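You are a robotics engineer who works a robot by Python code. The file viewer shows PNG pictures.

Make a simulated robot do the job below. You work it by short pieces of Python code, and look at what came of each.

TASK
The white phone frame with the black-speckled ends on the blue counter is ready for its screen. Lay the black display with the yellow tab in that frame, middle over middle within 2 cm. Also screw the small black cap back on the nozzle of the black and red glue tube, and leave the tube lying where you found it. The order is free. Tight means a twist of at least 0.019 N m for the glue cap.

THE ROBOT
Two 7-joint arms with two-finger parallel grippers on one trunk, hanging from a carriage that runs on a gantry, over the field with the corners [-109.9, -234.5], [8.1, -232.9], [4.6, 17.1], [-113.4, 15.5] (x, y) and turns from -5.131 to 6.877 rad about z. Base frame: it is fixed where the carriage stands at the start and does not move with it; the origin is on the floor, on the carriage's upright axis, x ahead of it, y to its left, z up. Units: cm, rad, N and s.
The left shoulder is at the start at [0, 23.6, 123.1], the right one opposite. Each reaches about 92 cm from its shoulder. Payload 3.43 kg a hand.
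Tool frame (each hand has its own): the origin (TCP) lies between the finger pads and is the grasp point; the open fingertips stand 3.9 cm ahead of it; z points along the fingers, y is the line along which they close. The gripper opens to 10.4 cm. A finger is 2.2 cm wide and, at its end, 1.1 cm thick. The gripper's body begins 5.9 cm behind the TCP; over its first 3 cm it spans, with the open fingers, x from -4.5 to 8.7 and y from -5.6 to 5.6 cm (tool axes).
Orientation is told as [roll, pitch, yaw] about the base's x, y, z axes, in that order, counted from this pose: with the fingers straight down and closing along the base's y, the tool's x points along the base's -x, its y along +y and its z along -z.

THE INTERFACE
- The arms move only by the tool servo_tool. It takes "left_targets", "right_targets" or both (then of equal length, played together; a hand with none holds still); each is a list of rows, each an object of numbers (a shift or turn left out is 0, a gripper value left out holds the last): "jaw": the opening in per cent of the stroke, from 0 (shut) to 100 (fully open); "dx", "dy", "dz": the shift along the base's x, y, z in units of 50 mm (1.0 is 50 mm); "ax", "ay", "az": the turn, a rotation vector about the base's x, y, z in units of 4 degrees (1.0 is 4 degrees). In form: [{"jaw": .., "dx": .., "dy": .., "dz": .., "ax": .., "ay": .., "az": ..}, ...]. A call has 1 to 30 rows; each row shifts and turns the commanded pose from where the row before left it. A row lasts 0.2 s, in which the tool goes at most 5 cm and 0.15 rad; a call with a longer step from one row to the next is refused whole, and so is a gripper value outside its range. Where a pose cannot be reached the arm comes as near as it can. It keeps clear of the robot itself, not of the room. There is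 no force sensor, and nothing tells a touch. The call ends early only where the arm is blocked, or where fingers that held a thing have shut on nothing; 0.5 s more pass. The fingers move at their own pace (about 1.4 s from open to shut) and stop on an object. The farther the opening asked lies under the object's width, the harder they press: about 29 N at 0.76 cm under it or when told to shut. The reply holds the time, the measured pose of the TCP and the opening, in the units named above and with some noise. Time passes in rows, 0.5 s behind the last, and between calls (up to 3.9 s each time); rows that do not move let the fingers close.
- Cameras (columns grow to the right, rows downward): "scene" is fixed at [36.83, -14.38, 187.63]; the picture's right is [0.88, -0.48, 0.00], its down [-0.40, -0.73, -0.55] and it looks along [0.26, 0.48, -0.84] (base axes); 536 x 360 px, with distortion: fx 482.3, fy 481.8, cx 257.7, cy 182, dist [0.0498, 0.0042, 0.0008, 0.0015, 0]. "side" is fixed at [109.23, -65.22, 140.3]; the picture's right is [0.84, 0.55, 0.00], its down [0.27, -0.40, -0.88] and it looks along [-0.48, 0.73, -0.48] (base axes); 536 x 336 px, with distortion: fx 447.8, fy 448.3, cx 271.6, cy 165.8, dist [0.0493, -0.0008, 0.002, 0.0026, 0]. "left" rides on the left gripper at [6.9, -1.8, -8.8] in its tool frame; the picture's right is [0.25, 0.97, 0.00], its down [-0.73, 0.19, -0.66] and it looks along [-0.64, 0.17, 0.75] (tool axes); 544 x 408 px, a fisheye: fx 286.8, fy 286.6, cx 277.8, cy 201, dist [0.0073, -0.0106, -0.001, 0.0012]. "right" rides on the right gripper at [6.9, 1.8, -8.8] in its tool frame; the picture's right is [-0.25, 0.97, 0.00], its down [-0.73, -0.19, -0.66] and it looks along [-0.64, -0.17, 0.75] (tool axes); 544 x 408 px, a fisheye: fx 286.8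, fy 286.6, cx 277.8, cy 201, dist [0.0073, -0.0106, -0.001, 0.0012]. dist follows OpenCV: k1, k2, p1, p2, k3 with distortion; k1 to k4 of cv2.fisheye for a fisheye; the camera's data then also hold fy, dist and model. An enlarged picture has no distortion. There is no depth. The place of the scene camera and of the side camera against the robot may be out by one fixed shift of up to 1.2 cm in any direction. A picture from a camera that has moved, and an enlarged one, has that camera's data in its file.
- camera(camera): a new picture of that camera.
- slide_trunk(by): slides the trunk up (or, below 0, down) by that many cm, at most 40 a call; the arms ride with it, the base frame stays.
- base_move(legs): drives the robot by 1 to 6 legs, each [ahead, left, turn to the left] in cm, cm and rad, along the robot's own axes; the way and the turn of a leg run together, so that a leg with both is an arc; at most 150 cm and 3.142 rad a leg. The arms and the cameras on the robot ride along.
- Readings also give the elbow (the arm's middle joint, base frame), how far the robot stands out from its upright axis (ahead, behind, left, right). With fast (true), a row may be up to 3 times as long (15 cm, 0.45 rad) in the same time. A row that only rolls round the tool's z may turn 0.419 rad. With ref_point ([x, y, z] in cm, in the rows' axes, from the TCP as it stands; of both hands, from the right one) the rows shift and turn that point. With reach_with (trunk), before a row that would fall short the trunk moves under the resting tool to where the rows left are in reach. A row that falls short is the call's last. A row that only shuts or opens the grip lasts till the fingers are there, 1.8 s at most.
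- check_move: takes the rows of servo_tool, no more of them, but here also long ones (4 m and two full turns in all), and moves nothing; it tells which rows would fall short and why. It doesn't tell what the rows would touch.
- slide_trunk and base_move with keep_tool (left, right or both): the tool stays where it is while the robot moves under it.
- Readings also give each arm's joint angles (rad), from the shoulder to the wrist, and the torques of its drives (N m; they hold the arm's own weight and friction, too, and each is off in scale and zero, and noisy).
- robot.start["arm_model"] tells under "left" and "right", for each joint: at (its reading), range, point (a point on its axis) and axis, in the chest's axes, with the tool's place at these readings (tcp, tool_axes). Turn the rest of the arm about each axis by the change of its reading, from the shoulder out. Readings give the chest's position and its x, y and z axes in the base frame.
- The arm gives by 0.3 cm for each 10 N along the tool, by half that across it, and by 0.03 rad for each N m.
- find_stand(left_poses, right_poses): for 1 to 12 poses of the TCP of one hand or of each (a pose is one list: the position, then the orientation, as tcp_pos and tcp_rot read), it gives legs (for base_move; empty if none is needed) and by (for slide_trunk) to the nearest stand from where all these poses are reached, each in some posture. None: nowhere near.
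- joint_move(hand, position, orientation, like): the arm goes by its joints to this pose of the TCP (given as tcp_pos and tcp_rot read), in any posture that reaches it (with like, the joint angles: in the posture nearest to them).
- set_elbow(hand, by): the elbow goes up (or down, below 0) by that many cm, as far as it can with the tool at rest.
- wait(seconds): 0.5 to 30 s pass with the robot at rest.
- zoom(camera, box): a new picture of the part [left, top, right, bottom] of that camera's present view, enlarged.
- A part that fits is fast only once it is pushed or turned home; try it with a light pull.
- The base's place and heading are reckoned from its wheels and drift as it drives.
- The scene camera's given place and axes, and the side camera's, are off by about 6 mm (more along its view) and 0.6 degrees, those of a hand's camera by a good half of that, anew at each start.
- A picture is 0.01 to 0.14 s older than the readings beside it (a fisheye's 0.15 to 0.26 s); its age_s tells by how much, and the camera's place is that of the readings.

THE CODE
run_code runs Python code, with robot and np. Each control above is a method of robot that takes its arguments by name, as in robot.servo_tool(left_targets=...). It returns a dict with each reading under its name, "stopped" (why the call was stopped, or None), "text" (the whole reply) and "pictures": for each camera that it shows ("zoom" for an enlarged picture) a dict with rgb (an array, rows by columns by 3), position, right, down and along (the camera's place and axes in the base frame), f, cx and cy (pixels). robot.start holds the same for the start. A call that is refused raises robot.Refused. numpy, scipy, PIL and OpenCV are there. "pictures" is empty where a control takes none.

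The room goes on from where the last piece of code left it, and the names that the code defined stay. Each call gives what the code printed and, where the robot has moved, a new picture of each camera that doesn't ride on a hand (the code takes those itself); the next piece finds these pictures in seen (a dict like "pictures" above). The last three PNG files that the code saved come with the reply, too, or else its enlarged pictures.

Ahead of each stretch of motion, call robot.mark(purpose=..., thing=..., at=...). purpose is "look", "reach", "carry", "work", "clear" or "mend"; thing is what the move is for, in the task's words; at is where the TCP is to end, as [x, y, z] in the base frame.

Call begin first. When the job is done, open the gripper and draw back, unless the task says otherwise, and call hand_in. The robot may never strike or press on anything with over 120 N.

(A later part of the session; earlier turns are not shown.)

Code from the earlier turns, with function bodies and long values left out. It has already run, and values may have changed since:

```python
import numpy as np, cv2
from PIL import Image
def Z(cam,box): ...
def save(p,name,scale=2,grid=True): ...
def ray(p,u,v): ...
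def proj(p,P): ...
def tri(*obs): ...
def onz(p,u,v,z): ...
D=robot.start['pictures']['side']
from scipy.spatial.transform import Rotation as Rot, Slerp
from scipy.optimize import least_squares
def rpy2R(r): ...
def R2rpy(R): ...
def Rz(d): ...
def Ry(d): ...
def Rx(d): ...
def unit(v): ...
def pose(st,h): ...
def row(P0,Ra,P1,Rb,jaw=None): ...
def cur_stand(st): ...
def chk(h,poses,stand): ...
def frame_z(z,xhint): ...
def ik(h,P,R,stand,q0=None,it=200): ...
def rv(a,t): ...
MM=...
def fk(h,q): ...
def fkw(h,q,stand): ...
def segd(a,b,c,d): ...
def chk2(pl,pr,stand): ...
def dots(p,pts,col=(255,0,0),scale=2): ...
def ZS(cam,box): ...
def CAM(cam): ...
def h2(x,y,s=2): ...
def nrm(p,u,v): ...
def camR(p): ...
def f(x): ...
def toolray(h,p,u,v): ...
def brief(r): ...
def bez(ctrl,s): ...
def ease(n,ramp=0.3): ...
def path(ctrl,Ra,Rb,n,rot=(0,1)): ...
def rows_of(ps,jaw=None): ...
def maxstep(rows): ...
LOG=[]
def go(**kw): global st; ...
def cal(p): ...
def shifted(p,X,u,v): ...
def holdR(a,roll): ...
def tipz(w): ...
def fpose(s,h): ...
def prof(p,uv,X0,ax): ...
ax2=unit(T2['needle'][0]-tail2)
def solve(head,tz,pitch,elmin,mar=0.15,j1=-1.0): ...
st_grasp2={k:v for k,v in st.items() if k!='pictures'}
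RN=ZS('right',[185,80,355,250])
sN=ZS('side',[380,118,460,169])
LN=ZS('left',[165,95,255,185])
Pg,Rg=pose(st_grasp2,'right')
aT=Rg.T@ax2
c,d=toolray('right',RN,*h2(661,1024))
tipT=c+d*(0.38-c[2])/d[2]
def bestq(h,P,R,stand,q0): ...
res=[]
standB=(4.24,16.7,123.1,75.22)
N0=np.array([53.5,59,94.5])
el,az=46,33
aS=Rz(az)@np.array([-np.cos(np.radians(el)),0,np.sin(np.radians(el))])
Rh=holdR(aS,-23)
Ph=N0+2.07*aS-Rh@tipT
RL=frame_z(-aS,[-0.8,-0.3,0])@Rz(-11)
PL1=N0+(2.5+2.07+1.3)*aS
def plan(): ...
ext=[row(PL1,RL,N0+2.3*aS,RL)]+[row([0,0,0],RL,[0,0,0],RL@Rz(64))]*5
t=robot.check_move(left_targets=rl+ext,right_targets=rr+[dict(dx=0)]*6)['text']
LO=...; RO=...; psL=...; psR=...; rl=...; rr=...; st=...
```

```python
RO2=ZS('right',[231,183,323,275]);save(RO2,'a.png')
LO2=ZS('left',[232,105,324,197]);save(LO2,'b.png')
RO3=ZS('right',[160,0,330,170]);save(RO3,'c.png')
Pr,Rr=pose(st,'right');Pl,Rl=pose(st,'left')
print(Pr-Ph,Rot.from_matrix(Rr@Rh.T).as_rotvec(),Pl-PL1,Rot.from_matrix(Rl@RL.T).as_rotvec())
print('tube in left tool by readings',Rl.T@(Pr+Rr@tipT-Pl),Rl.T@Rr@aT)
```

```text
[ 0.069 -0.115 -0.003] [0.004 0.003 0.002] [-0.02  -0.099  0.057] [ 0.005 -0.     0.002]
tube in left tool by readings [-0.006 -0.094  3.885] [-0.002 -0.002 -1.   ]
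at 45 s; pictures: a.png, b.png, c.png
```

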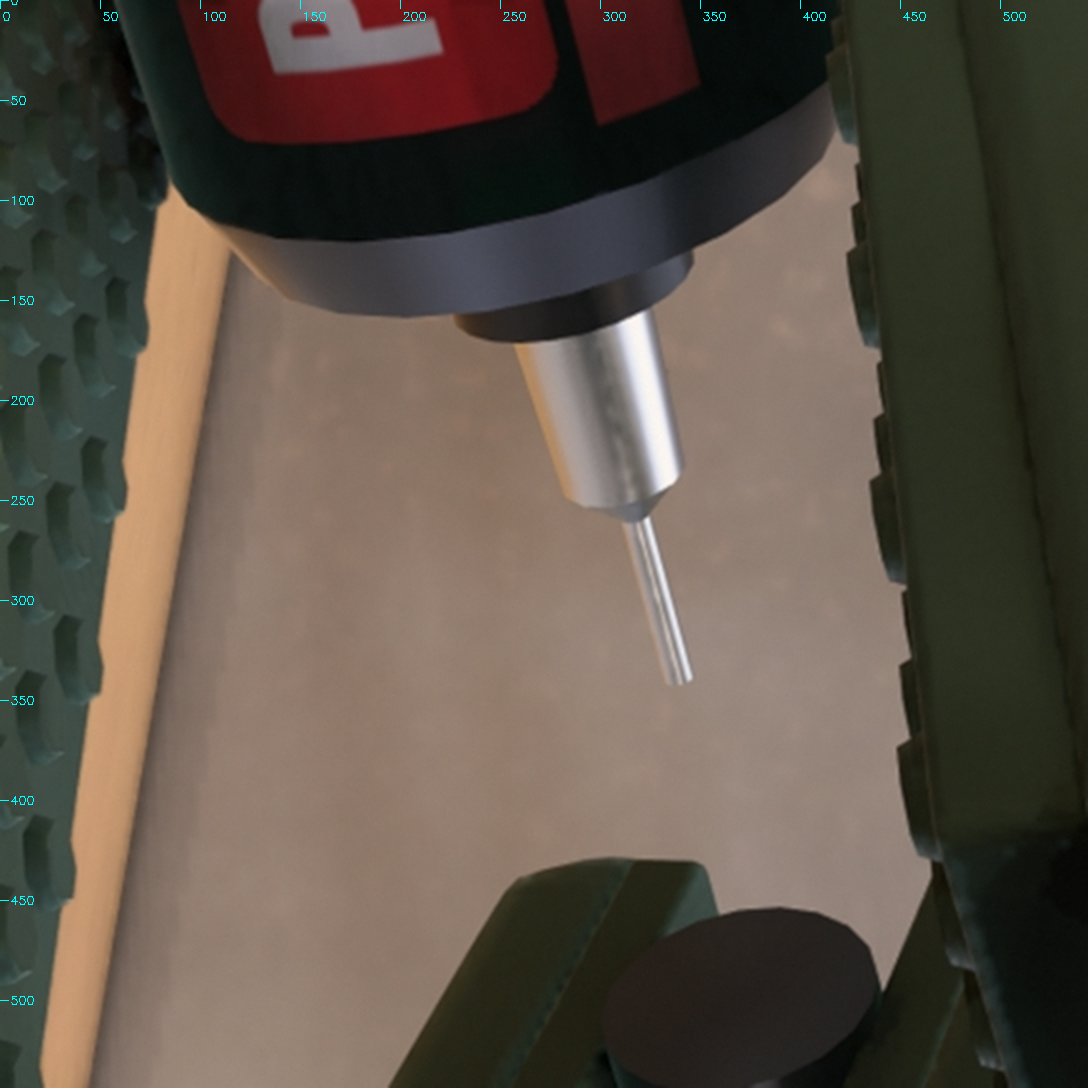

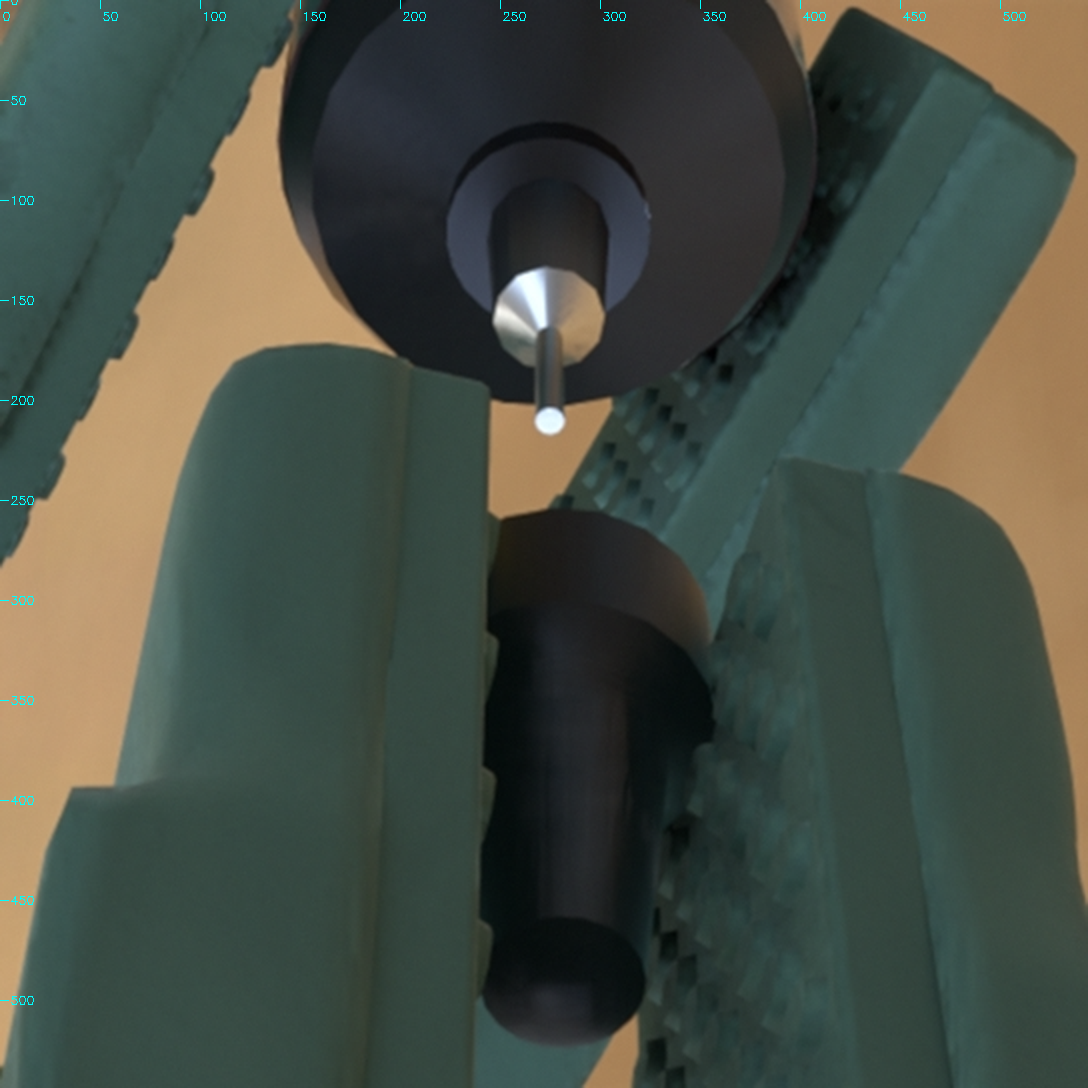

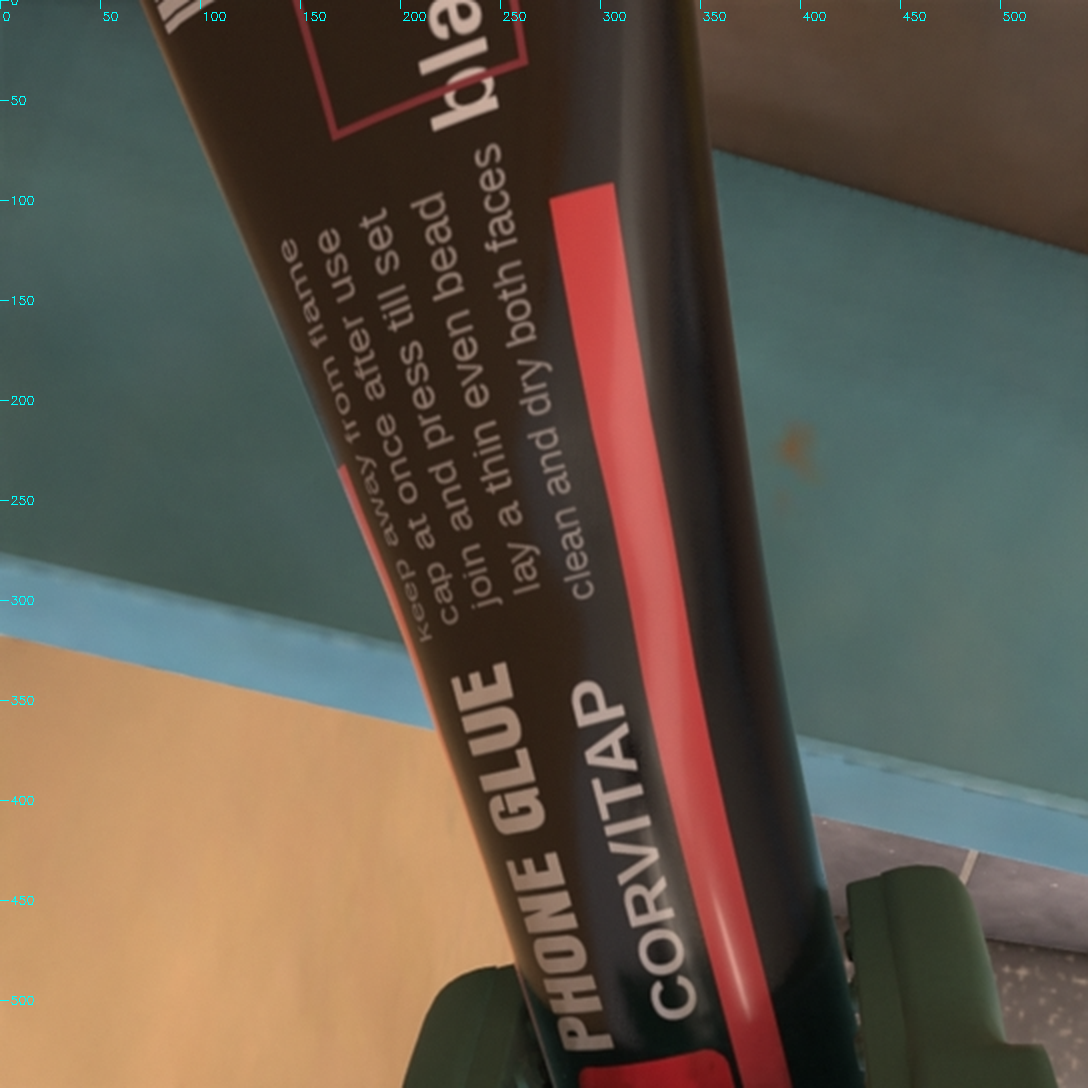

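```python
def tri2(*obs):
    A=np.zeros((3,3));b=np.zeros(3);rs=[]
    for p,u,v in obs:
        o,d=ray(p,u,v);M=np.eye(3)-np.outer(d,d);A+=M;b+=M@o;rs.append((o,M))
    X=np.linalg.solve(A,b)
    return X,round(float(np.mean([np.linalg.norm(M@(X-o)) for o,M in rs])),3)
def moved(p,dp): q=dict(p);q['position']=p['position']+dp;return q
toL=lambda X:Rl.T@(X-Pl)
fc=Pl+Rl@np.array([1.055,0.6,2.23]);o,d=ray(cal(RO2),*h2(704,862));dp=(fc-o)-d*((fc-o)@d);print('dp',dp)
Ar=moved(cal(RO2),dp);Al=cal(LO2)
for nm,a_,b_ in (('finger',(704,862),(783,456)),('needle',(679,681),(549.5,420.5)),('cone',(625,482),(549,319)),('collar',(574,291),(549,232)),('mouth',(741,1000),(567,637))):
    X,e=tri2((Ar,*h2(*a_)),(Al,*h2(*b_)));print(nm,toL(X),e)
    if nm=='needle':Xn=X
# tail centre from its distance to the needle
o,d=ray(cal(LO),*h2(330,100));o,d2=ray(cal(LO),*h2(611,246));d=unit(d+d2)
t=np.roots([1,2*d@(o-Xn),(o-Xn)@(o-Xn)-15.6**2]).max();Xt=o+t*d;print('tail',toL(Xt),unit(toL(Xt)-toL(Xn)))
def circ(c,axis,r,n=40):
    a=unit(axis);e1=unit(np.cross(a,[0.3,1,0.2]));e2=np.cross(a,e1);t=np.linspace(0,2*np.pi,n,endpoint=False)
    return np.array(c)+r*(np.cos(t)[:,None]*e1+np.sin(t)[:,None]*e2)
def overlay(p,pts,name,gamma=0.7):
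    a=np.array(Image.fromarray(p['rgb']).resize((p['rgb'].shape[1]*2,p['rgb'].shape[0]*2),Image.LANCZOS));a=(255*(a/255.)**gamma).astype(np.uint8).copy()
    if len(pts):
        for u,v in proj(p,pts): cv2.circle(a,(int((2*u+.5)*16),int((2*v+.5)*16)),22,(255,255,0),-1,cv2.LINE_AA,4)
    Image.fromarray(a).save(name)
capc=np.array([-0.05,0,2.42])
def cap_pts(Pl,Rl,c): return np.r_[circ(Pl+Rl@c,Rl[:,2],0.59),circ(Pl+Rl@(c-[0,0,0.72]),Rl[:,2],0.59),circ(Pl+Rl@(c-[0,0,2.3]),Rl[:,2],0.28)]
pts=cap_pts(Pl,Rl,capc)
overlay(Al,pts,'a.png');overlay(moved(cal(RO),dp),pts,'b.png')
```

```text
dp [ 0.     0.046 -0.069]
finger [1.032 0.588 2.247] 0.0
needle [ 0.029 -0.075  3.974] 0.016
cone [ 0.031 -0.078  4.941] 0.015
collar [ 0.047 -0.08   5.817] 0.017
mouth [-0.048  0.014  2.353] 0.01
tail [-0.165 -0.122 19.572] [-0.012 -0.003  1.   ]
at 45 s; pictures: a.png, b.png
```

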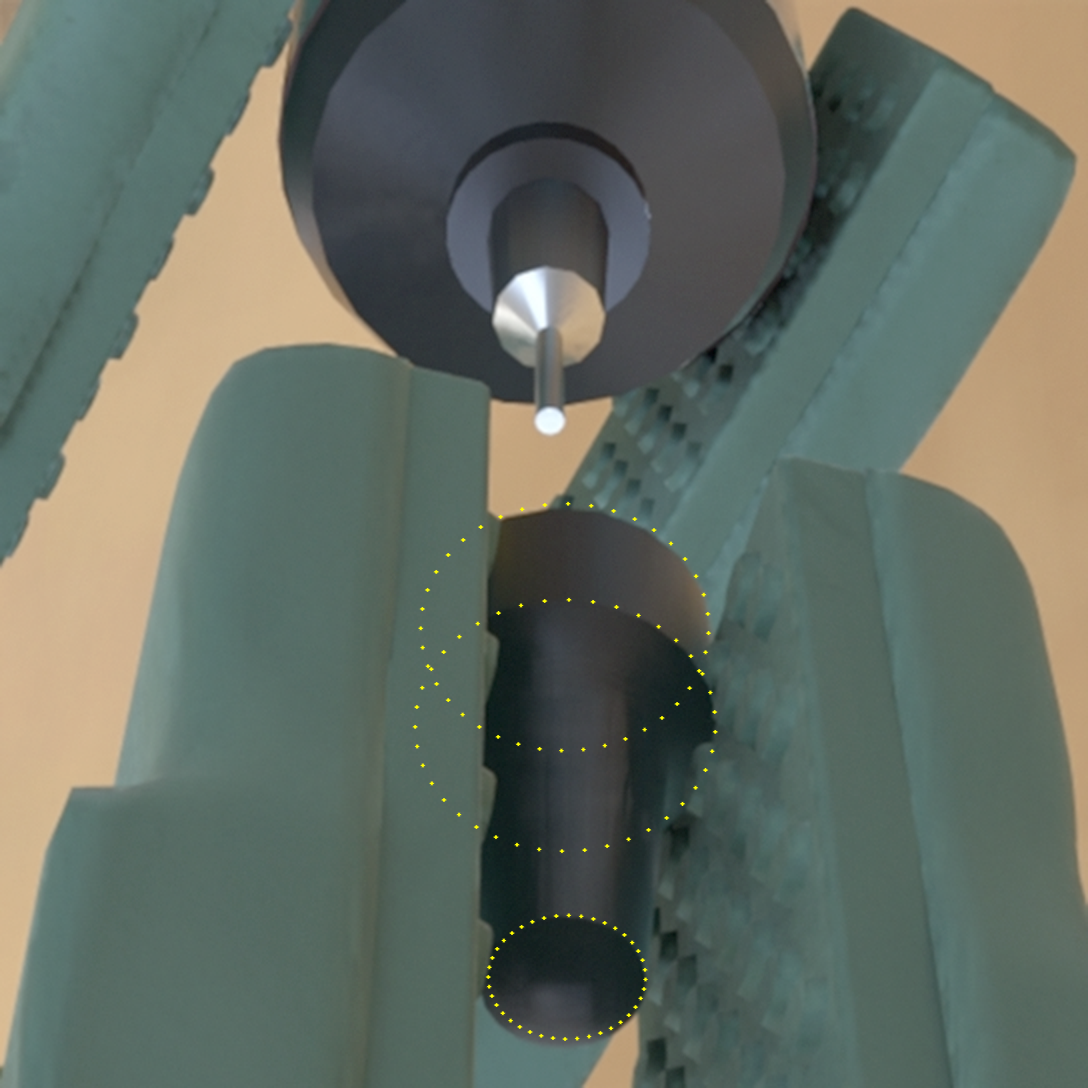

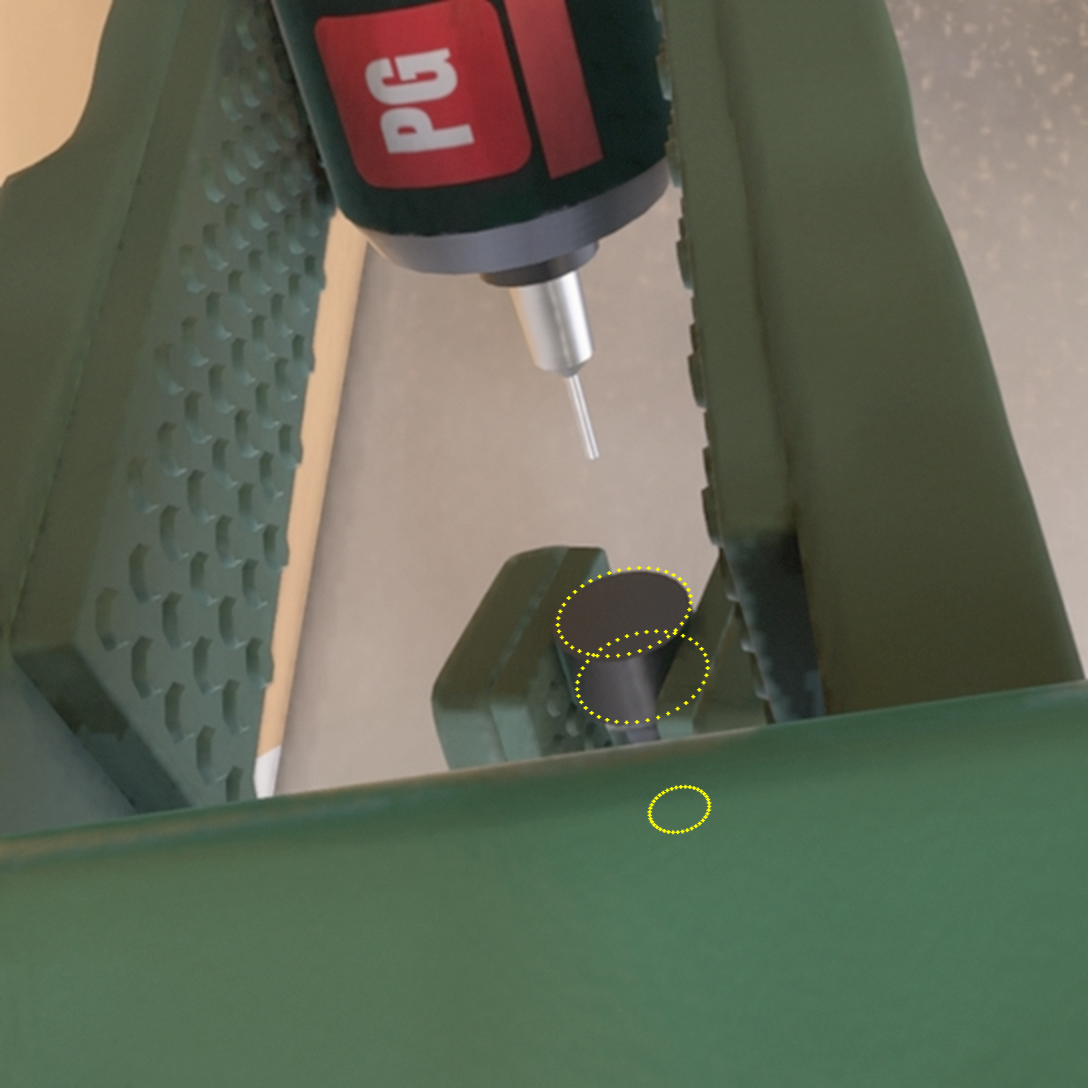

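```python
capc=np.array([-0.05,0,2.37]);RL0=Rl.copy();PL0=Pl.copy()
def trow(d,R,roll=0,jaw=None):
    return row([0,0,0],R,R@np.array(d,float),R@Rz(roll),jaw)
robot.mark(purpose='carry',thing='small black cap',at=(Pl+3.6*Rl[:,2]).round(1).tolist())
go(left_targets=[trow(d,Rl) for d in ([0.04,-0.04,0.3],[0.045,-0.04,0.55],[0,0,0.55],[0,0,0.45],[0,0,0.35],[0,0,0.25])])
def look():
    global RZ,LZ,SZ
    RZ=ZS('right',[231,183,323,275]);LZ=ZS('left',[232,105,324,197])
    u,v=proj(D,N0)[0];SZ=ZS('side',[u-30,v-24,u+30,v+14])
    overlay(RZ,[],'a.png');overlay(LZ,[],'b.png');overlay(SZ,[],'c.png');return RZ,LZ,SZ
V1=look()
```

```text
t 46.5 stopped None
left [51.39, 57.65, 97.04] [0.108, -0.762, 0.427] w 1.06 q [-0.88, 0.702, 0.328, 0.82, 2.669, 1.281, 2.833] tq [-0.09, 23.41, 18.42, 11.77, 0.02, -0.72, -0.02] elb [5.02, 33.78, 106.02]
right [55.42, 59.39, 94.48] [-0.325, -0.526, -2.693] w 2.99 q [0.454, 0.508, 0.764, 0.511, 2.407, 2.88, -0.607] tq [1.43, 27.99, 21.54, 12.9, 0.48, 0.52, 0.19] elb [43.17, 29.22, 107.94]
chest [4.21, 16.89, 123.25] [3.71, 16.95, 1.31]
at 47 s; pictures: scene, side, a.png, b.png, c.png
```

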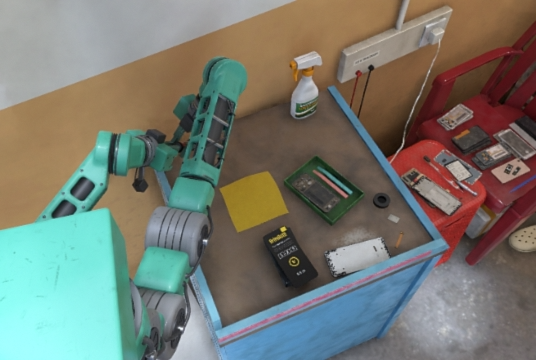

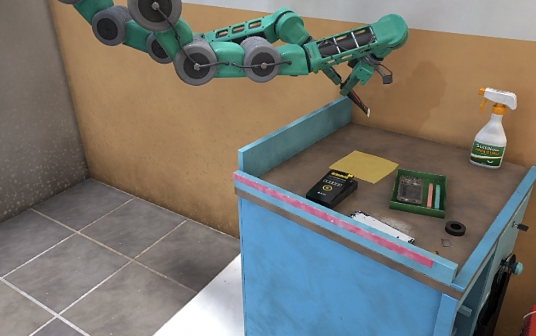

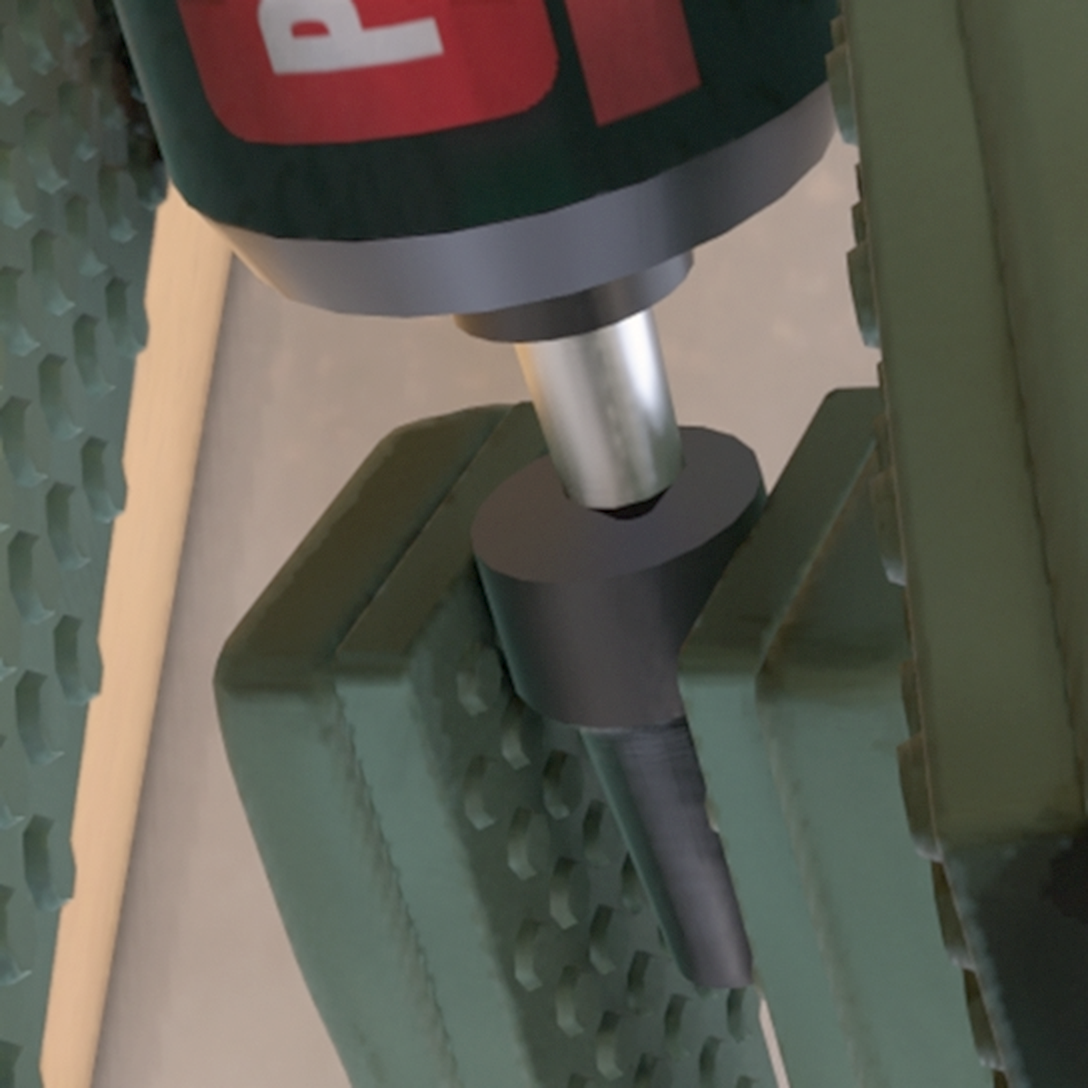

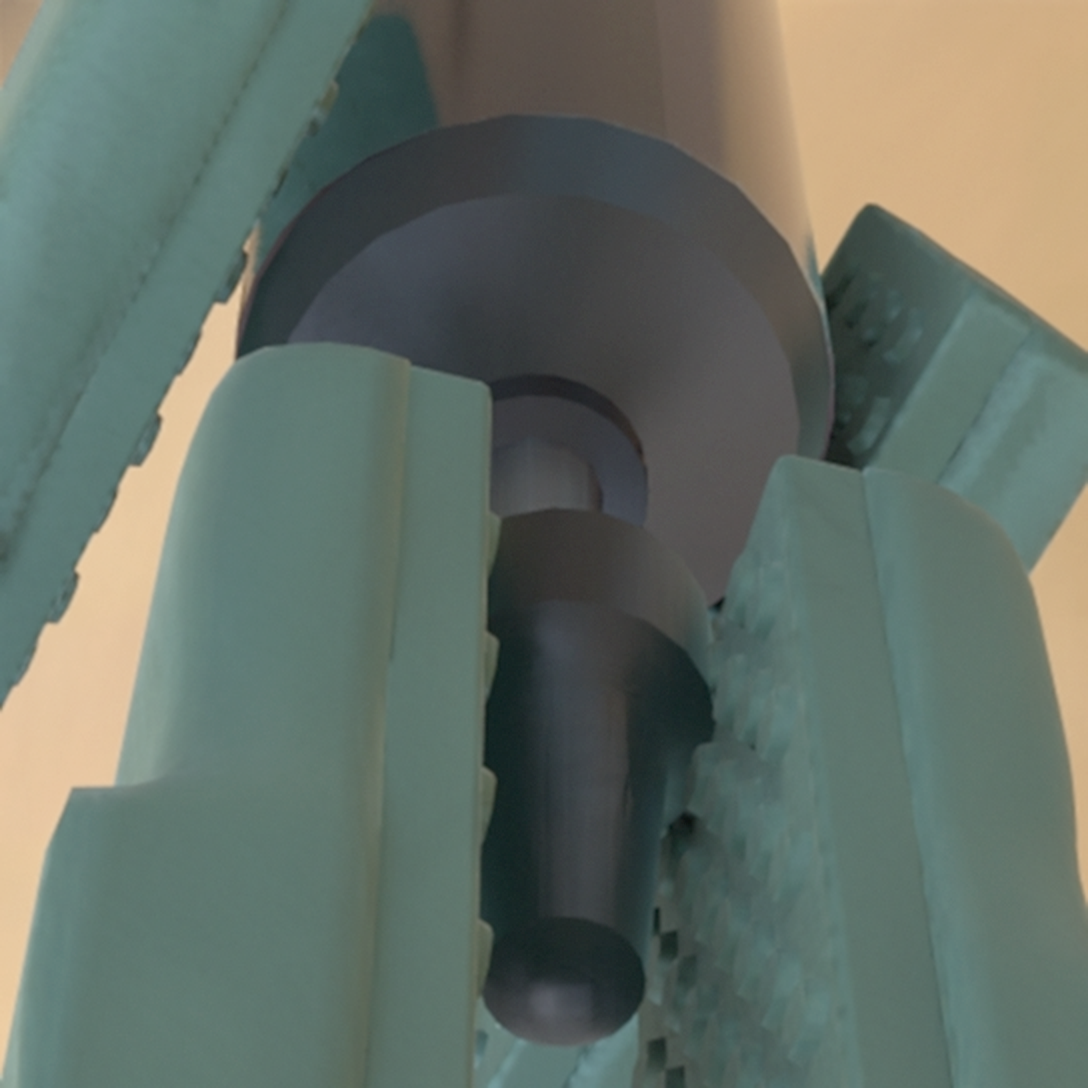

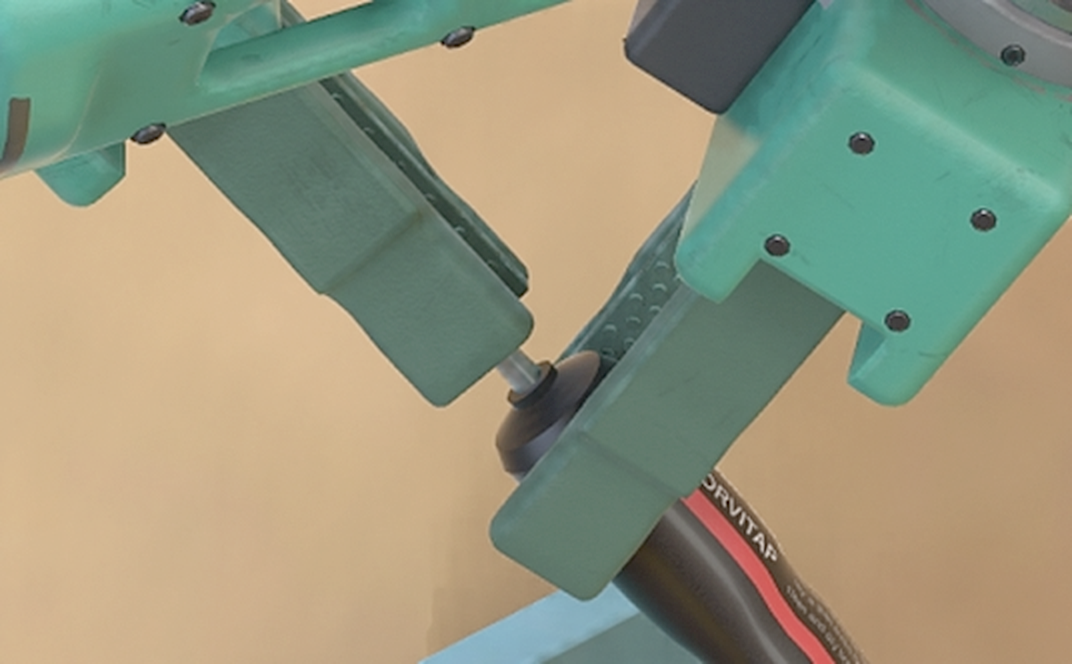

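```python
def rel(RZ,LZ,mouthR,collarL,collarR=(574,291)):
    Pl,Rl=pose(LZ['st'],'left')
    M=Pl+Rl@capc;o,d=ray(cal(RZ),*h2(*mouthR));dp=(M-o)-d*((M-o)@d)
    X,e=tri2((moved(cal(RZ),dp),*h2(*collarR)),(cal(LZ),*h2(*collarL)))
    print('collar top minus mouth (left tool)',Rl.T@(X-M),e,'dp',dp);return Rl.T@(X-M)
off=rel(RZ,LZ,(618,505),(532,499))
Pl,Rl=pose(st,'left');print(RL0.T@(Pl-PL0))
overlay(cal(LZ),np.r_[circ(Pl+Rl@(capc+off),Rl[:,2],0.485),circ(Pl+Rl@(capc+off+[0,0,0.52]),Rl[:,2],1.155),circ(Pl+Rl@(capc+off+[0,0,0.92]),Rl[:,2],1.37)],'a.png')
```

```text
collar top minus mouth (left tool) [-0.021 -0.114  1.031] 0.038 dp [-0.008  0.105  0.011]
[0.042 0.075 2.394]
at 47 s; pictures: a.png
```

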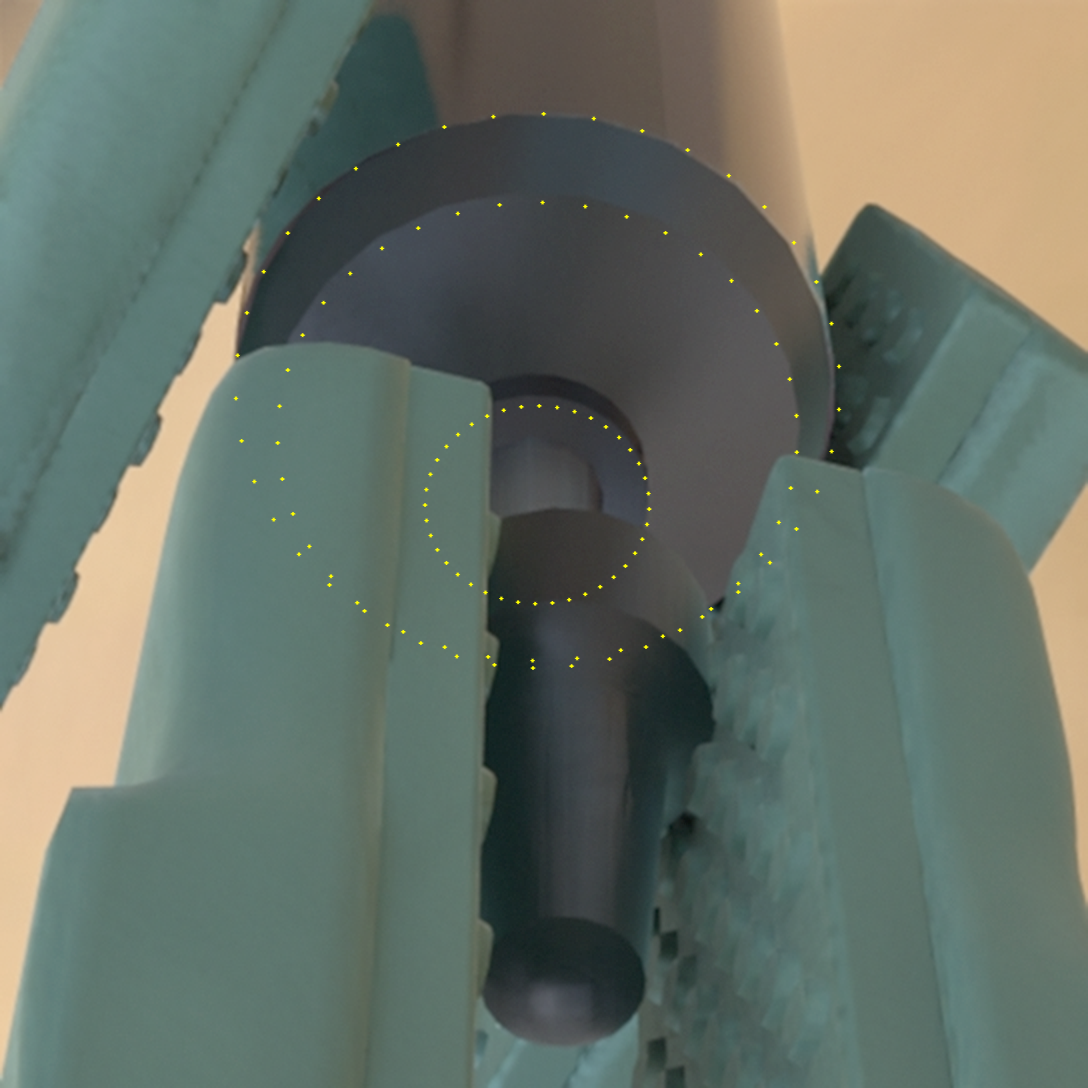

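```python
go(left_targets=[trow(d,Rl) for d in ([0,-0.09,0.15],[0,-0.04,0.3],[0,0,0.3],[0,0,0.2],[0,0,0.15])])
V2=look()
```

```text
t 47.9 stopped None
left [52.05, 57.78, 96.52] [0.11, -0.764, 0.426] w 1.06 q [-0.881, 0.735, 0.302, 0.787, 2.677, 1.248, 2.85] tq [1.06, 21.42, 16.42, 9.85, -0.06, -1.0, 0.03] elb [5.56, 33.99, 106.14]
right [55.48, 59.46, 94.41] [-0.322, -0.522, -2.694] w 2.99 q [0.454, 0.51, 0.757, 0.517, 2.409, 2.875, -0.604] tq [-0.35, 28.04, 22.36, 13.99, 1.31, 1.18, 0.17] elb [43.02, 29.47, 107.91]
chest [4.21, 16.89, 123.25] [3.71, 16.95, 1.31]
at 48 s; pictures: scene, side, a.png, b.png, c.png
```

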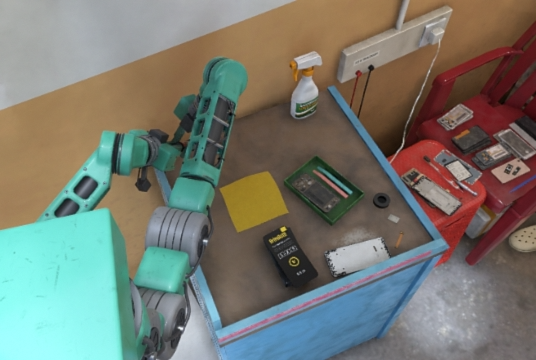

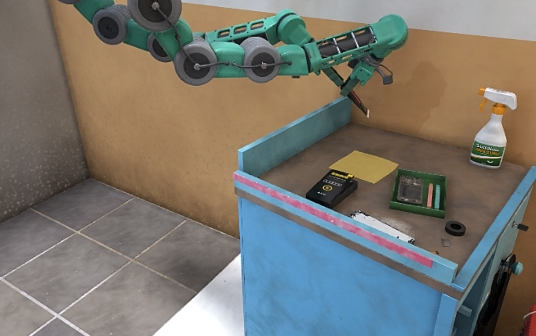

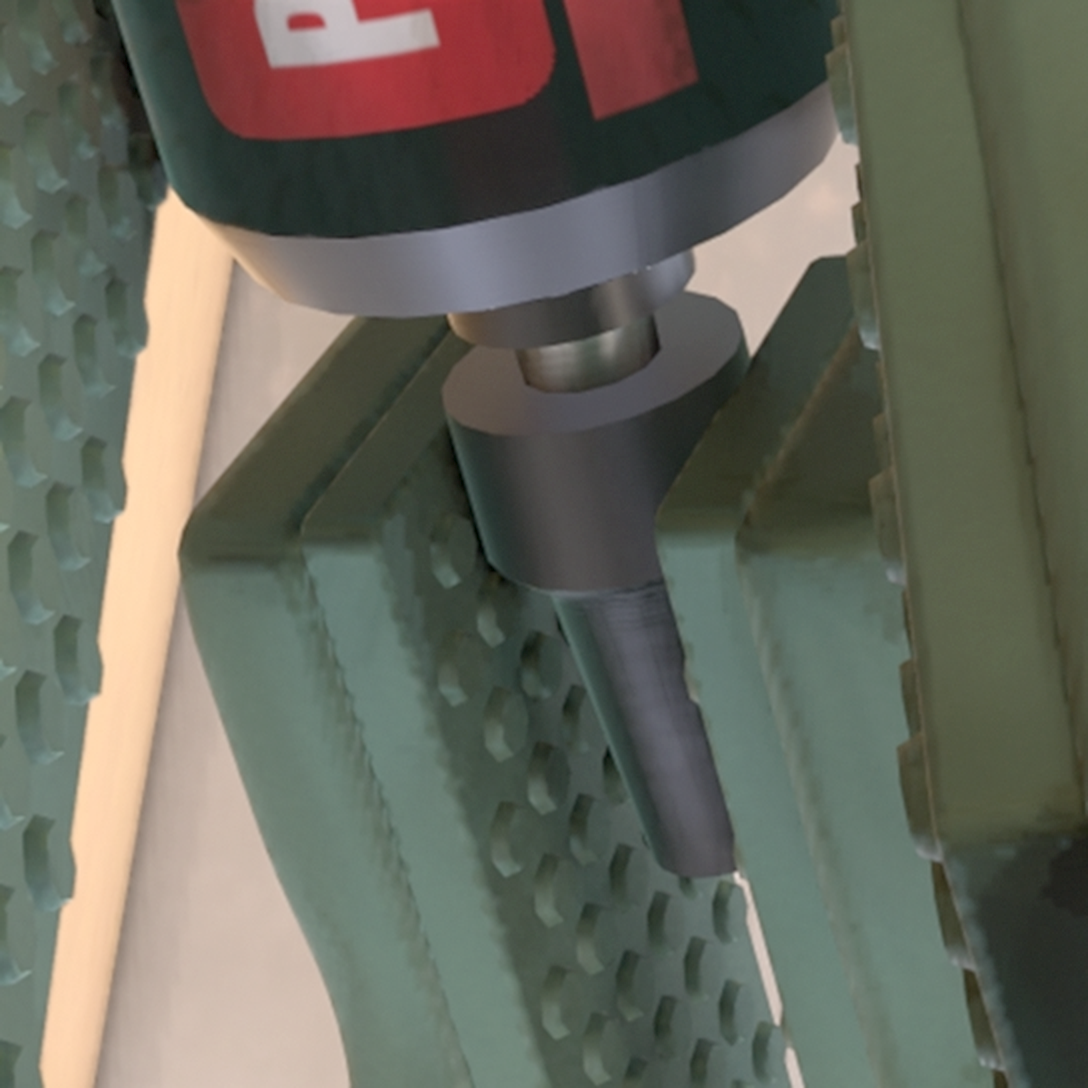

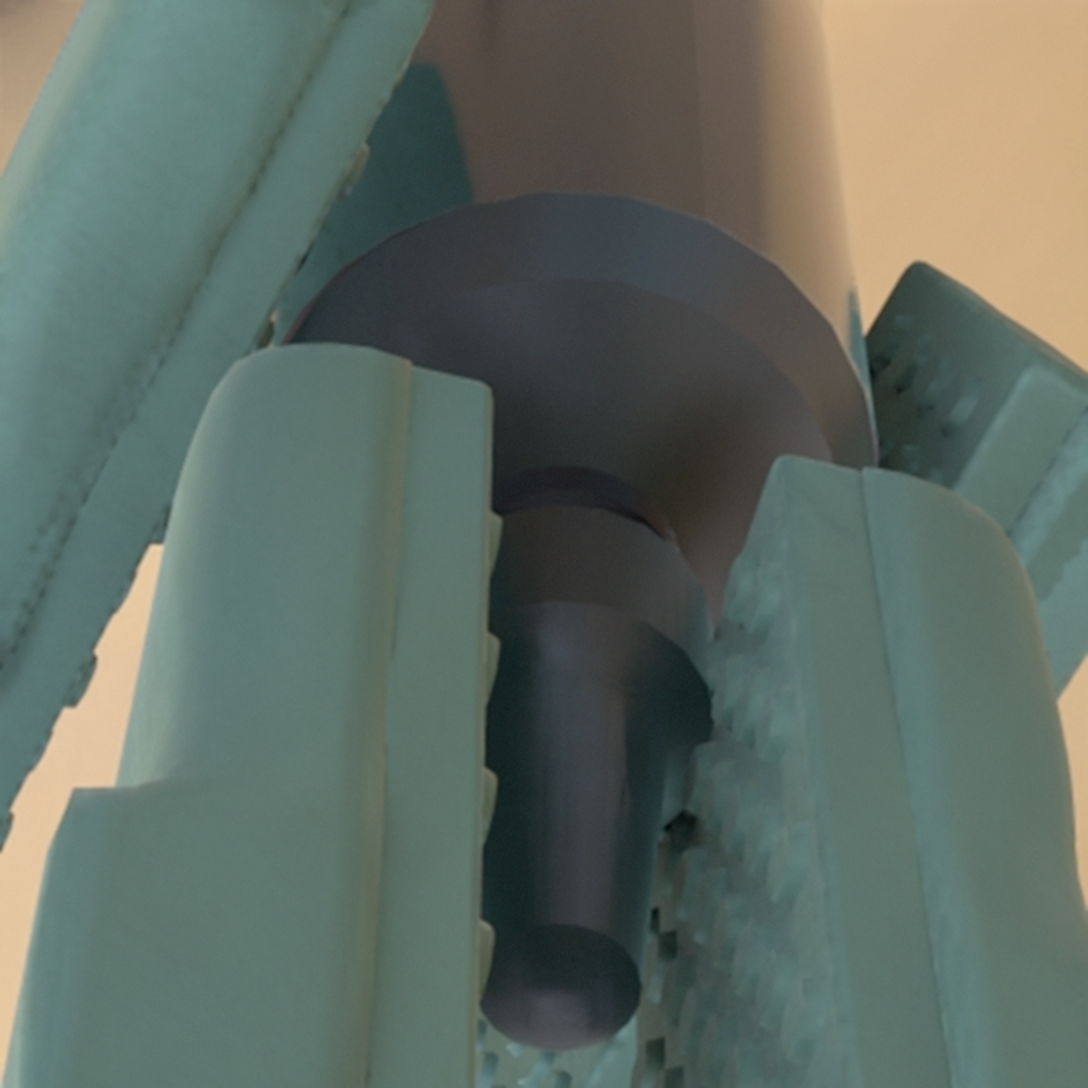

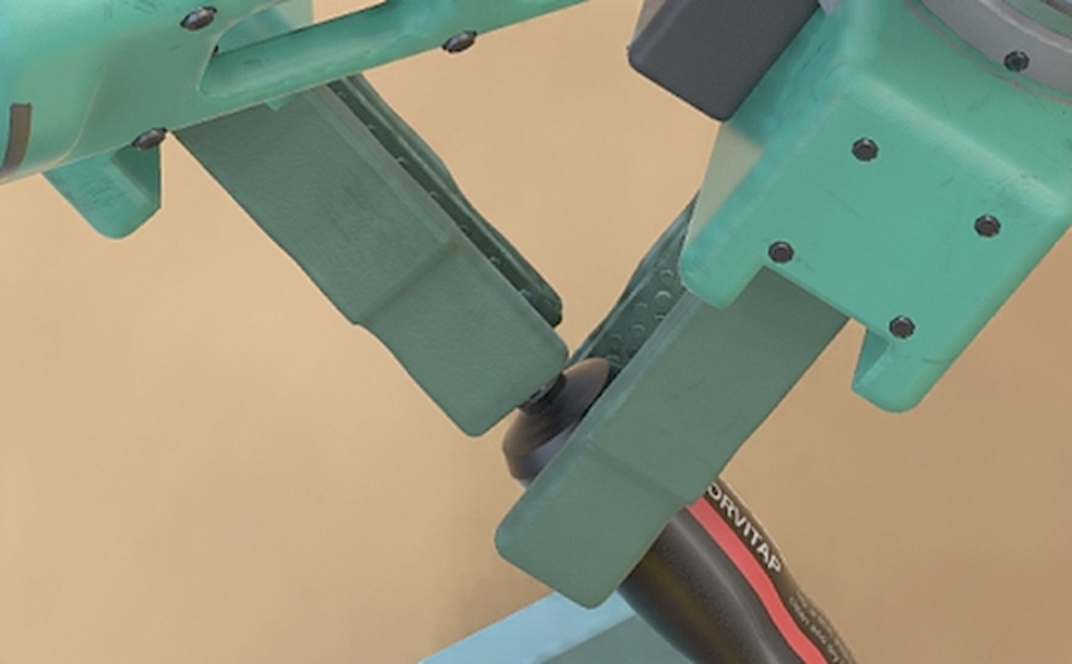

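```python
def jac(h,s):
    q=np.array(s[h+'_joint angles']);sd=cur_stand(s);p0,R0_,_=fkw(h,q,sd);J=[]
    for i in range(7):
        p,R_,_=fkw(h,q+1e-5*np.eye(7)[i],sd);J.append(np.r_[(p-p0)/100,Rot.from_matrix(R_@R0_.T).as_rotvec()]/1e-5)
    return np.array(J)
tq0=(np.array(LOG[-2]['right_joint torques'])+np.array(LOG[-3]['right_joint torques']))/2
def force(s):
    J=jac('right',s);Pr,Rr=pose(s,'right');r=Rr@(tipT-1.2*aT)/100
    A=J[:,:3]+np.cross(J[:,3:],r);w=1/np.array([.4,.6,.6,.4,.07,.07,.04])
    dt=np.array(s['right_joint torques'])-tq0
    F=np.linalg.lstsq(A*w[:,None],dt*w,rcond=None)[0];print('force on tube in first left frame',RL0.T@F,'res',(dt-A@F));return RL0.T@F
force(st)
off=rel(RZ,LZ,(595,364),(566,590),(572,292))
print(st['text'][-420:])
Pl,Rl=pose(st,'left')
print(robot.check_move(left_targets=[trow([0,0,0.05],Rl,55)]*6)['text'])
```

```text
force on tube in first left frame [ 0.249  2.235 -3.201] res [-0.036 -0.685  0.12   0.546  0.12  -0.101 -0.06 ]
collar top minus mouth (left tool) [0.015 0.01  0.325] 0.011 dp [-0.002 -0.03   0.014]
-0.604]
right_joint torques: [-0.35, 28.04, 22.36, 13.99, 1.31, 1.18, 0.17]
right_elbow: [43.02, 29.47, 107.91]
left joints allow a turn about the tool's z of: [5.934, -0.175]
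trunk travel left (down, up): [-24.4, 39.6]
robot x, y, heading: [3.71, 16.95, 1.31]
stands out: [61.0, 10.0, 33.6, 57.2]
chest position: [4.21, 16.89, 123.25]
chest axes: [[0.255, 0.9669, -0.0001], [-0.9669, 0.255, 0.0001], [0.0001, 0.0, 1.0]]
every row is in reach
at 48 s; pictures: scene, side
```

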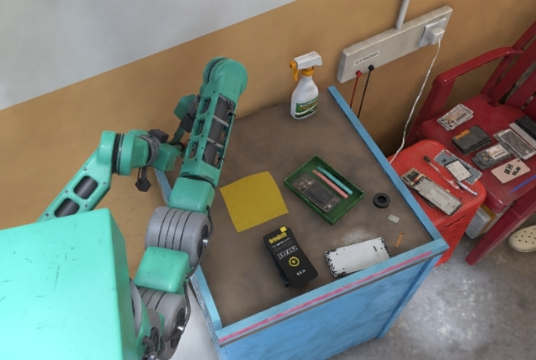

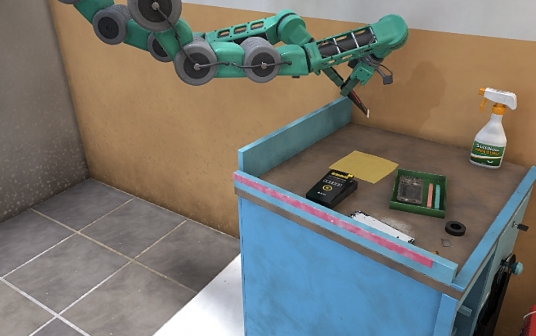

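```python
def screw_rows(R,deg,n,adv=0,lat=(0,0,0)):
    rows=[];Rk=R.copy()
    for i in range(n):
        Rn=Rk@Rz(deg/n);d=(Rk-Rn)@capc+R[:,2]*adv/n+(RL0@np.array(lat,float)/min(n,3) if i<3 else 0)
        rows.append(row([0,0,0],Rk,d,Rn));Rk=Rn
    return rows
robot.mark(purpose='work',thing='small black cap',at=(Pl+0.4*Rl[:,2]).round(1).tolist())
go(left_targets=screw_rows(Rl,100,12,0.03,(0,0.05,0)))
V3=look();force(st)
```

```text
t 50.8 stopped None
left [52.2, 57.82, 96.55] [0.747, 0.195, -1.192] w 1.06 q [-0.881, 0.717, 0.382, 0.703, 2.679, 1.229, 1.121] tq [1.11, 22.52, 16.41, 9.8, -0.21, -0.87, -0.19] elb [5.75, 33.91, 106.86]
right [55.48, 59.48, 94.42] [-0.323, -0.524, -2.694] w 2.99 q [0.454, 0.508, 0.757, 0.517, 2.41, 2.875, -0.604] tq [-0.15, 28.82, 22.69, 12.99, 1.22, 1.15, 0.24] elb [43.02, 29.47, 107.91]
chest [4.23, 16.9, 123.25] [3.71, 16.95, 1.31]
force on tube in first left frame [-0.203  2.93  -2.07 ] res [ 0.172 -0.031  0.472 -0.49   0.067 -0.045 -0.01 ]
at 51 s; pictures: scene, side, a.png, b.png, c.png
```

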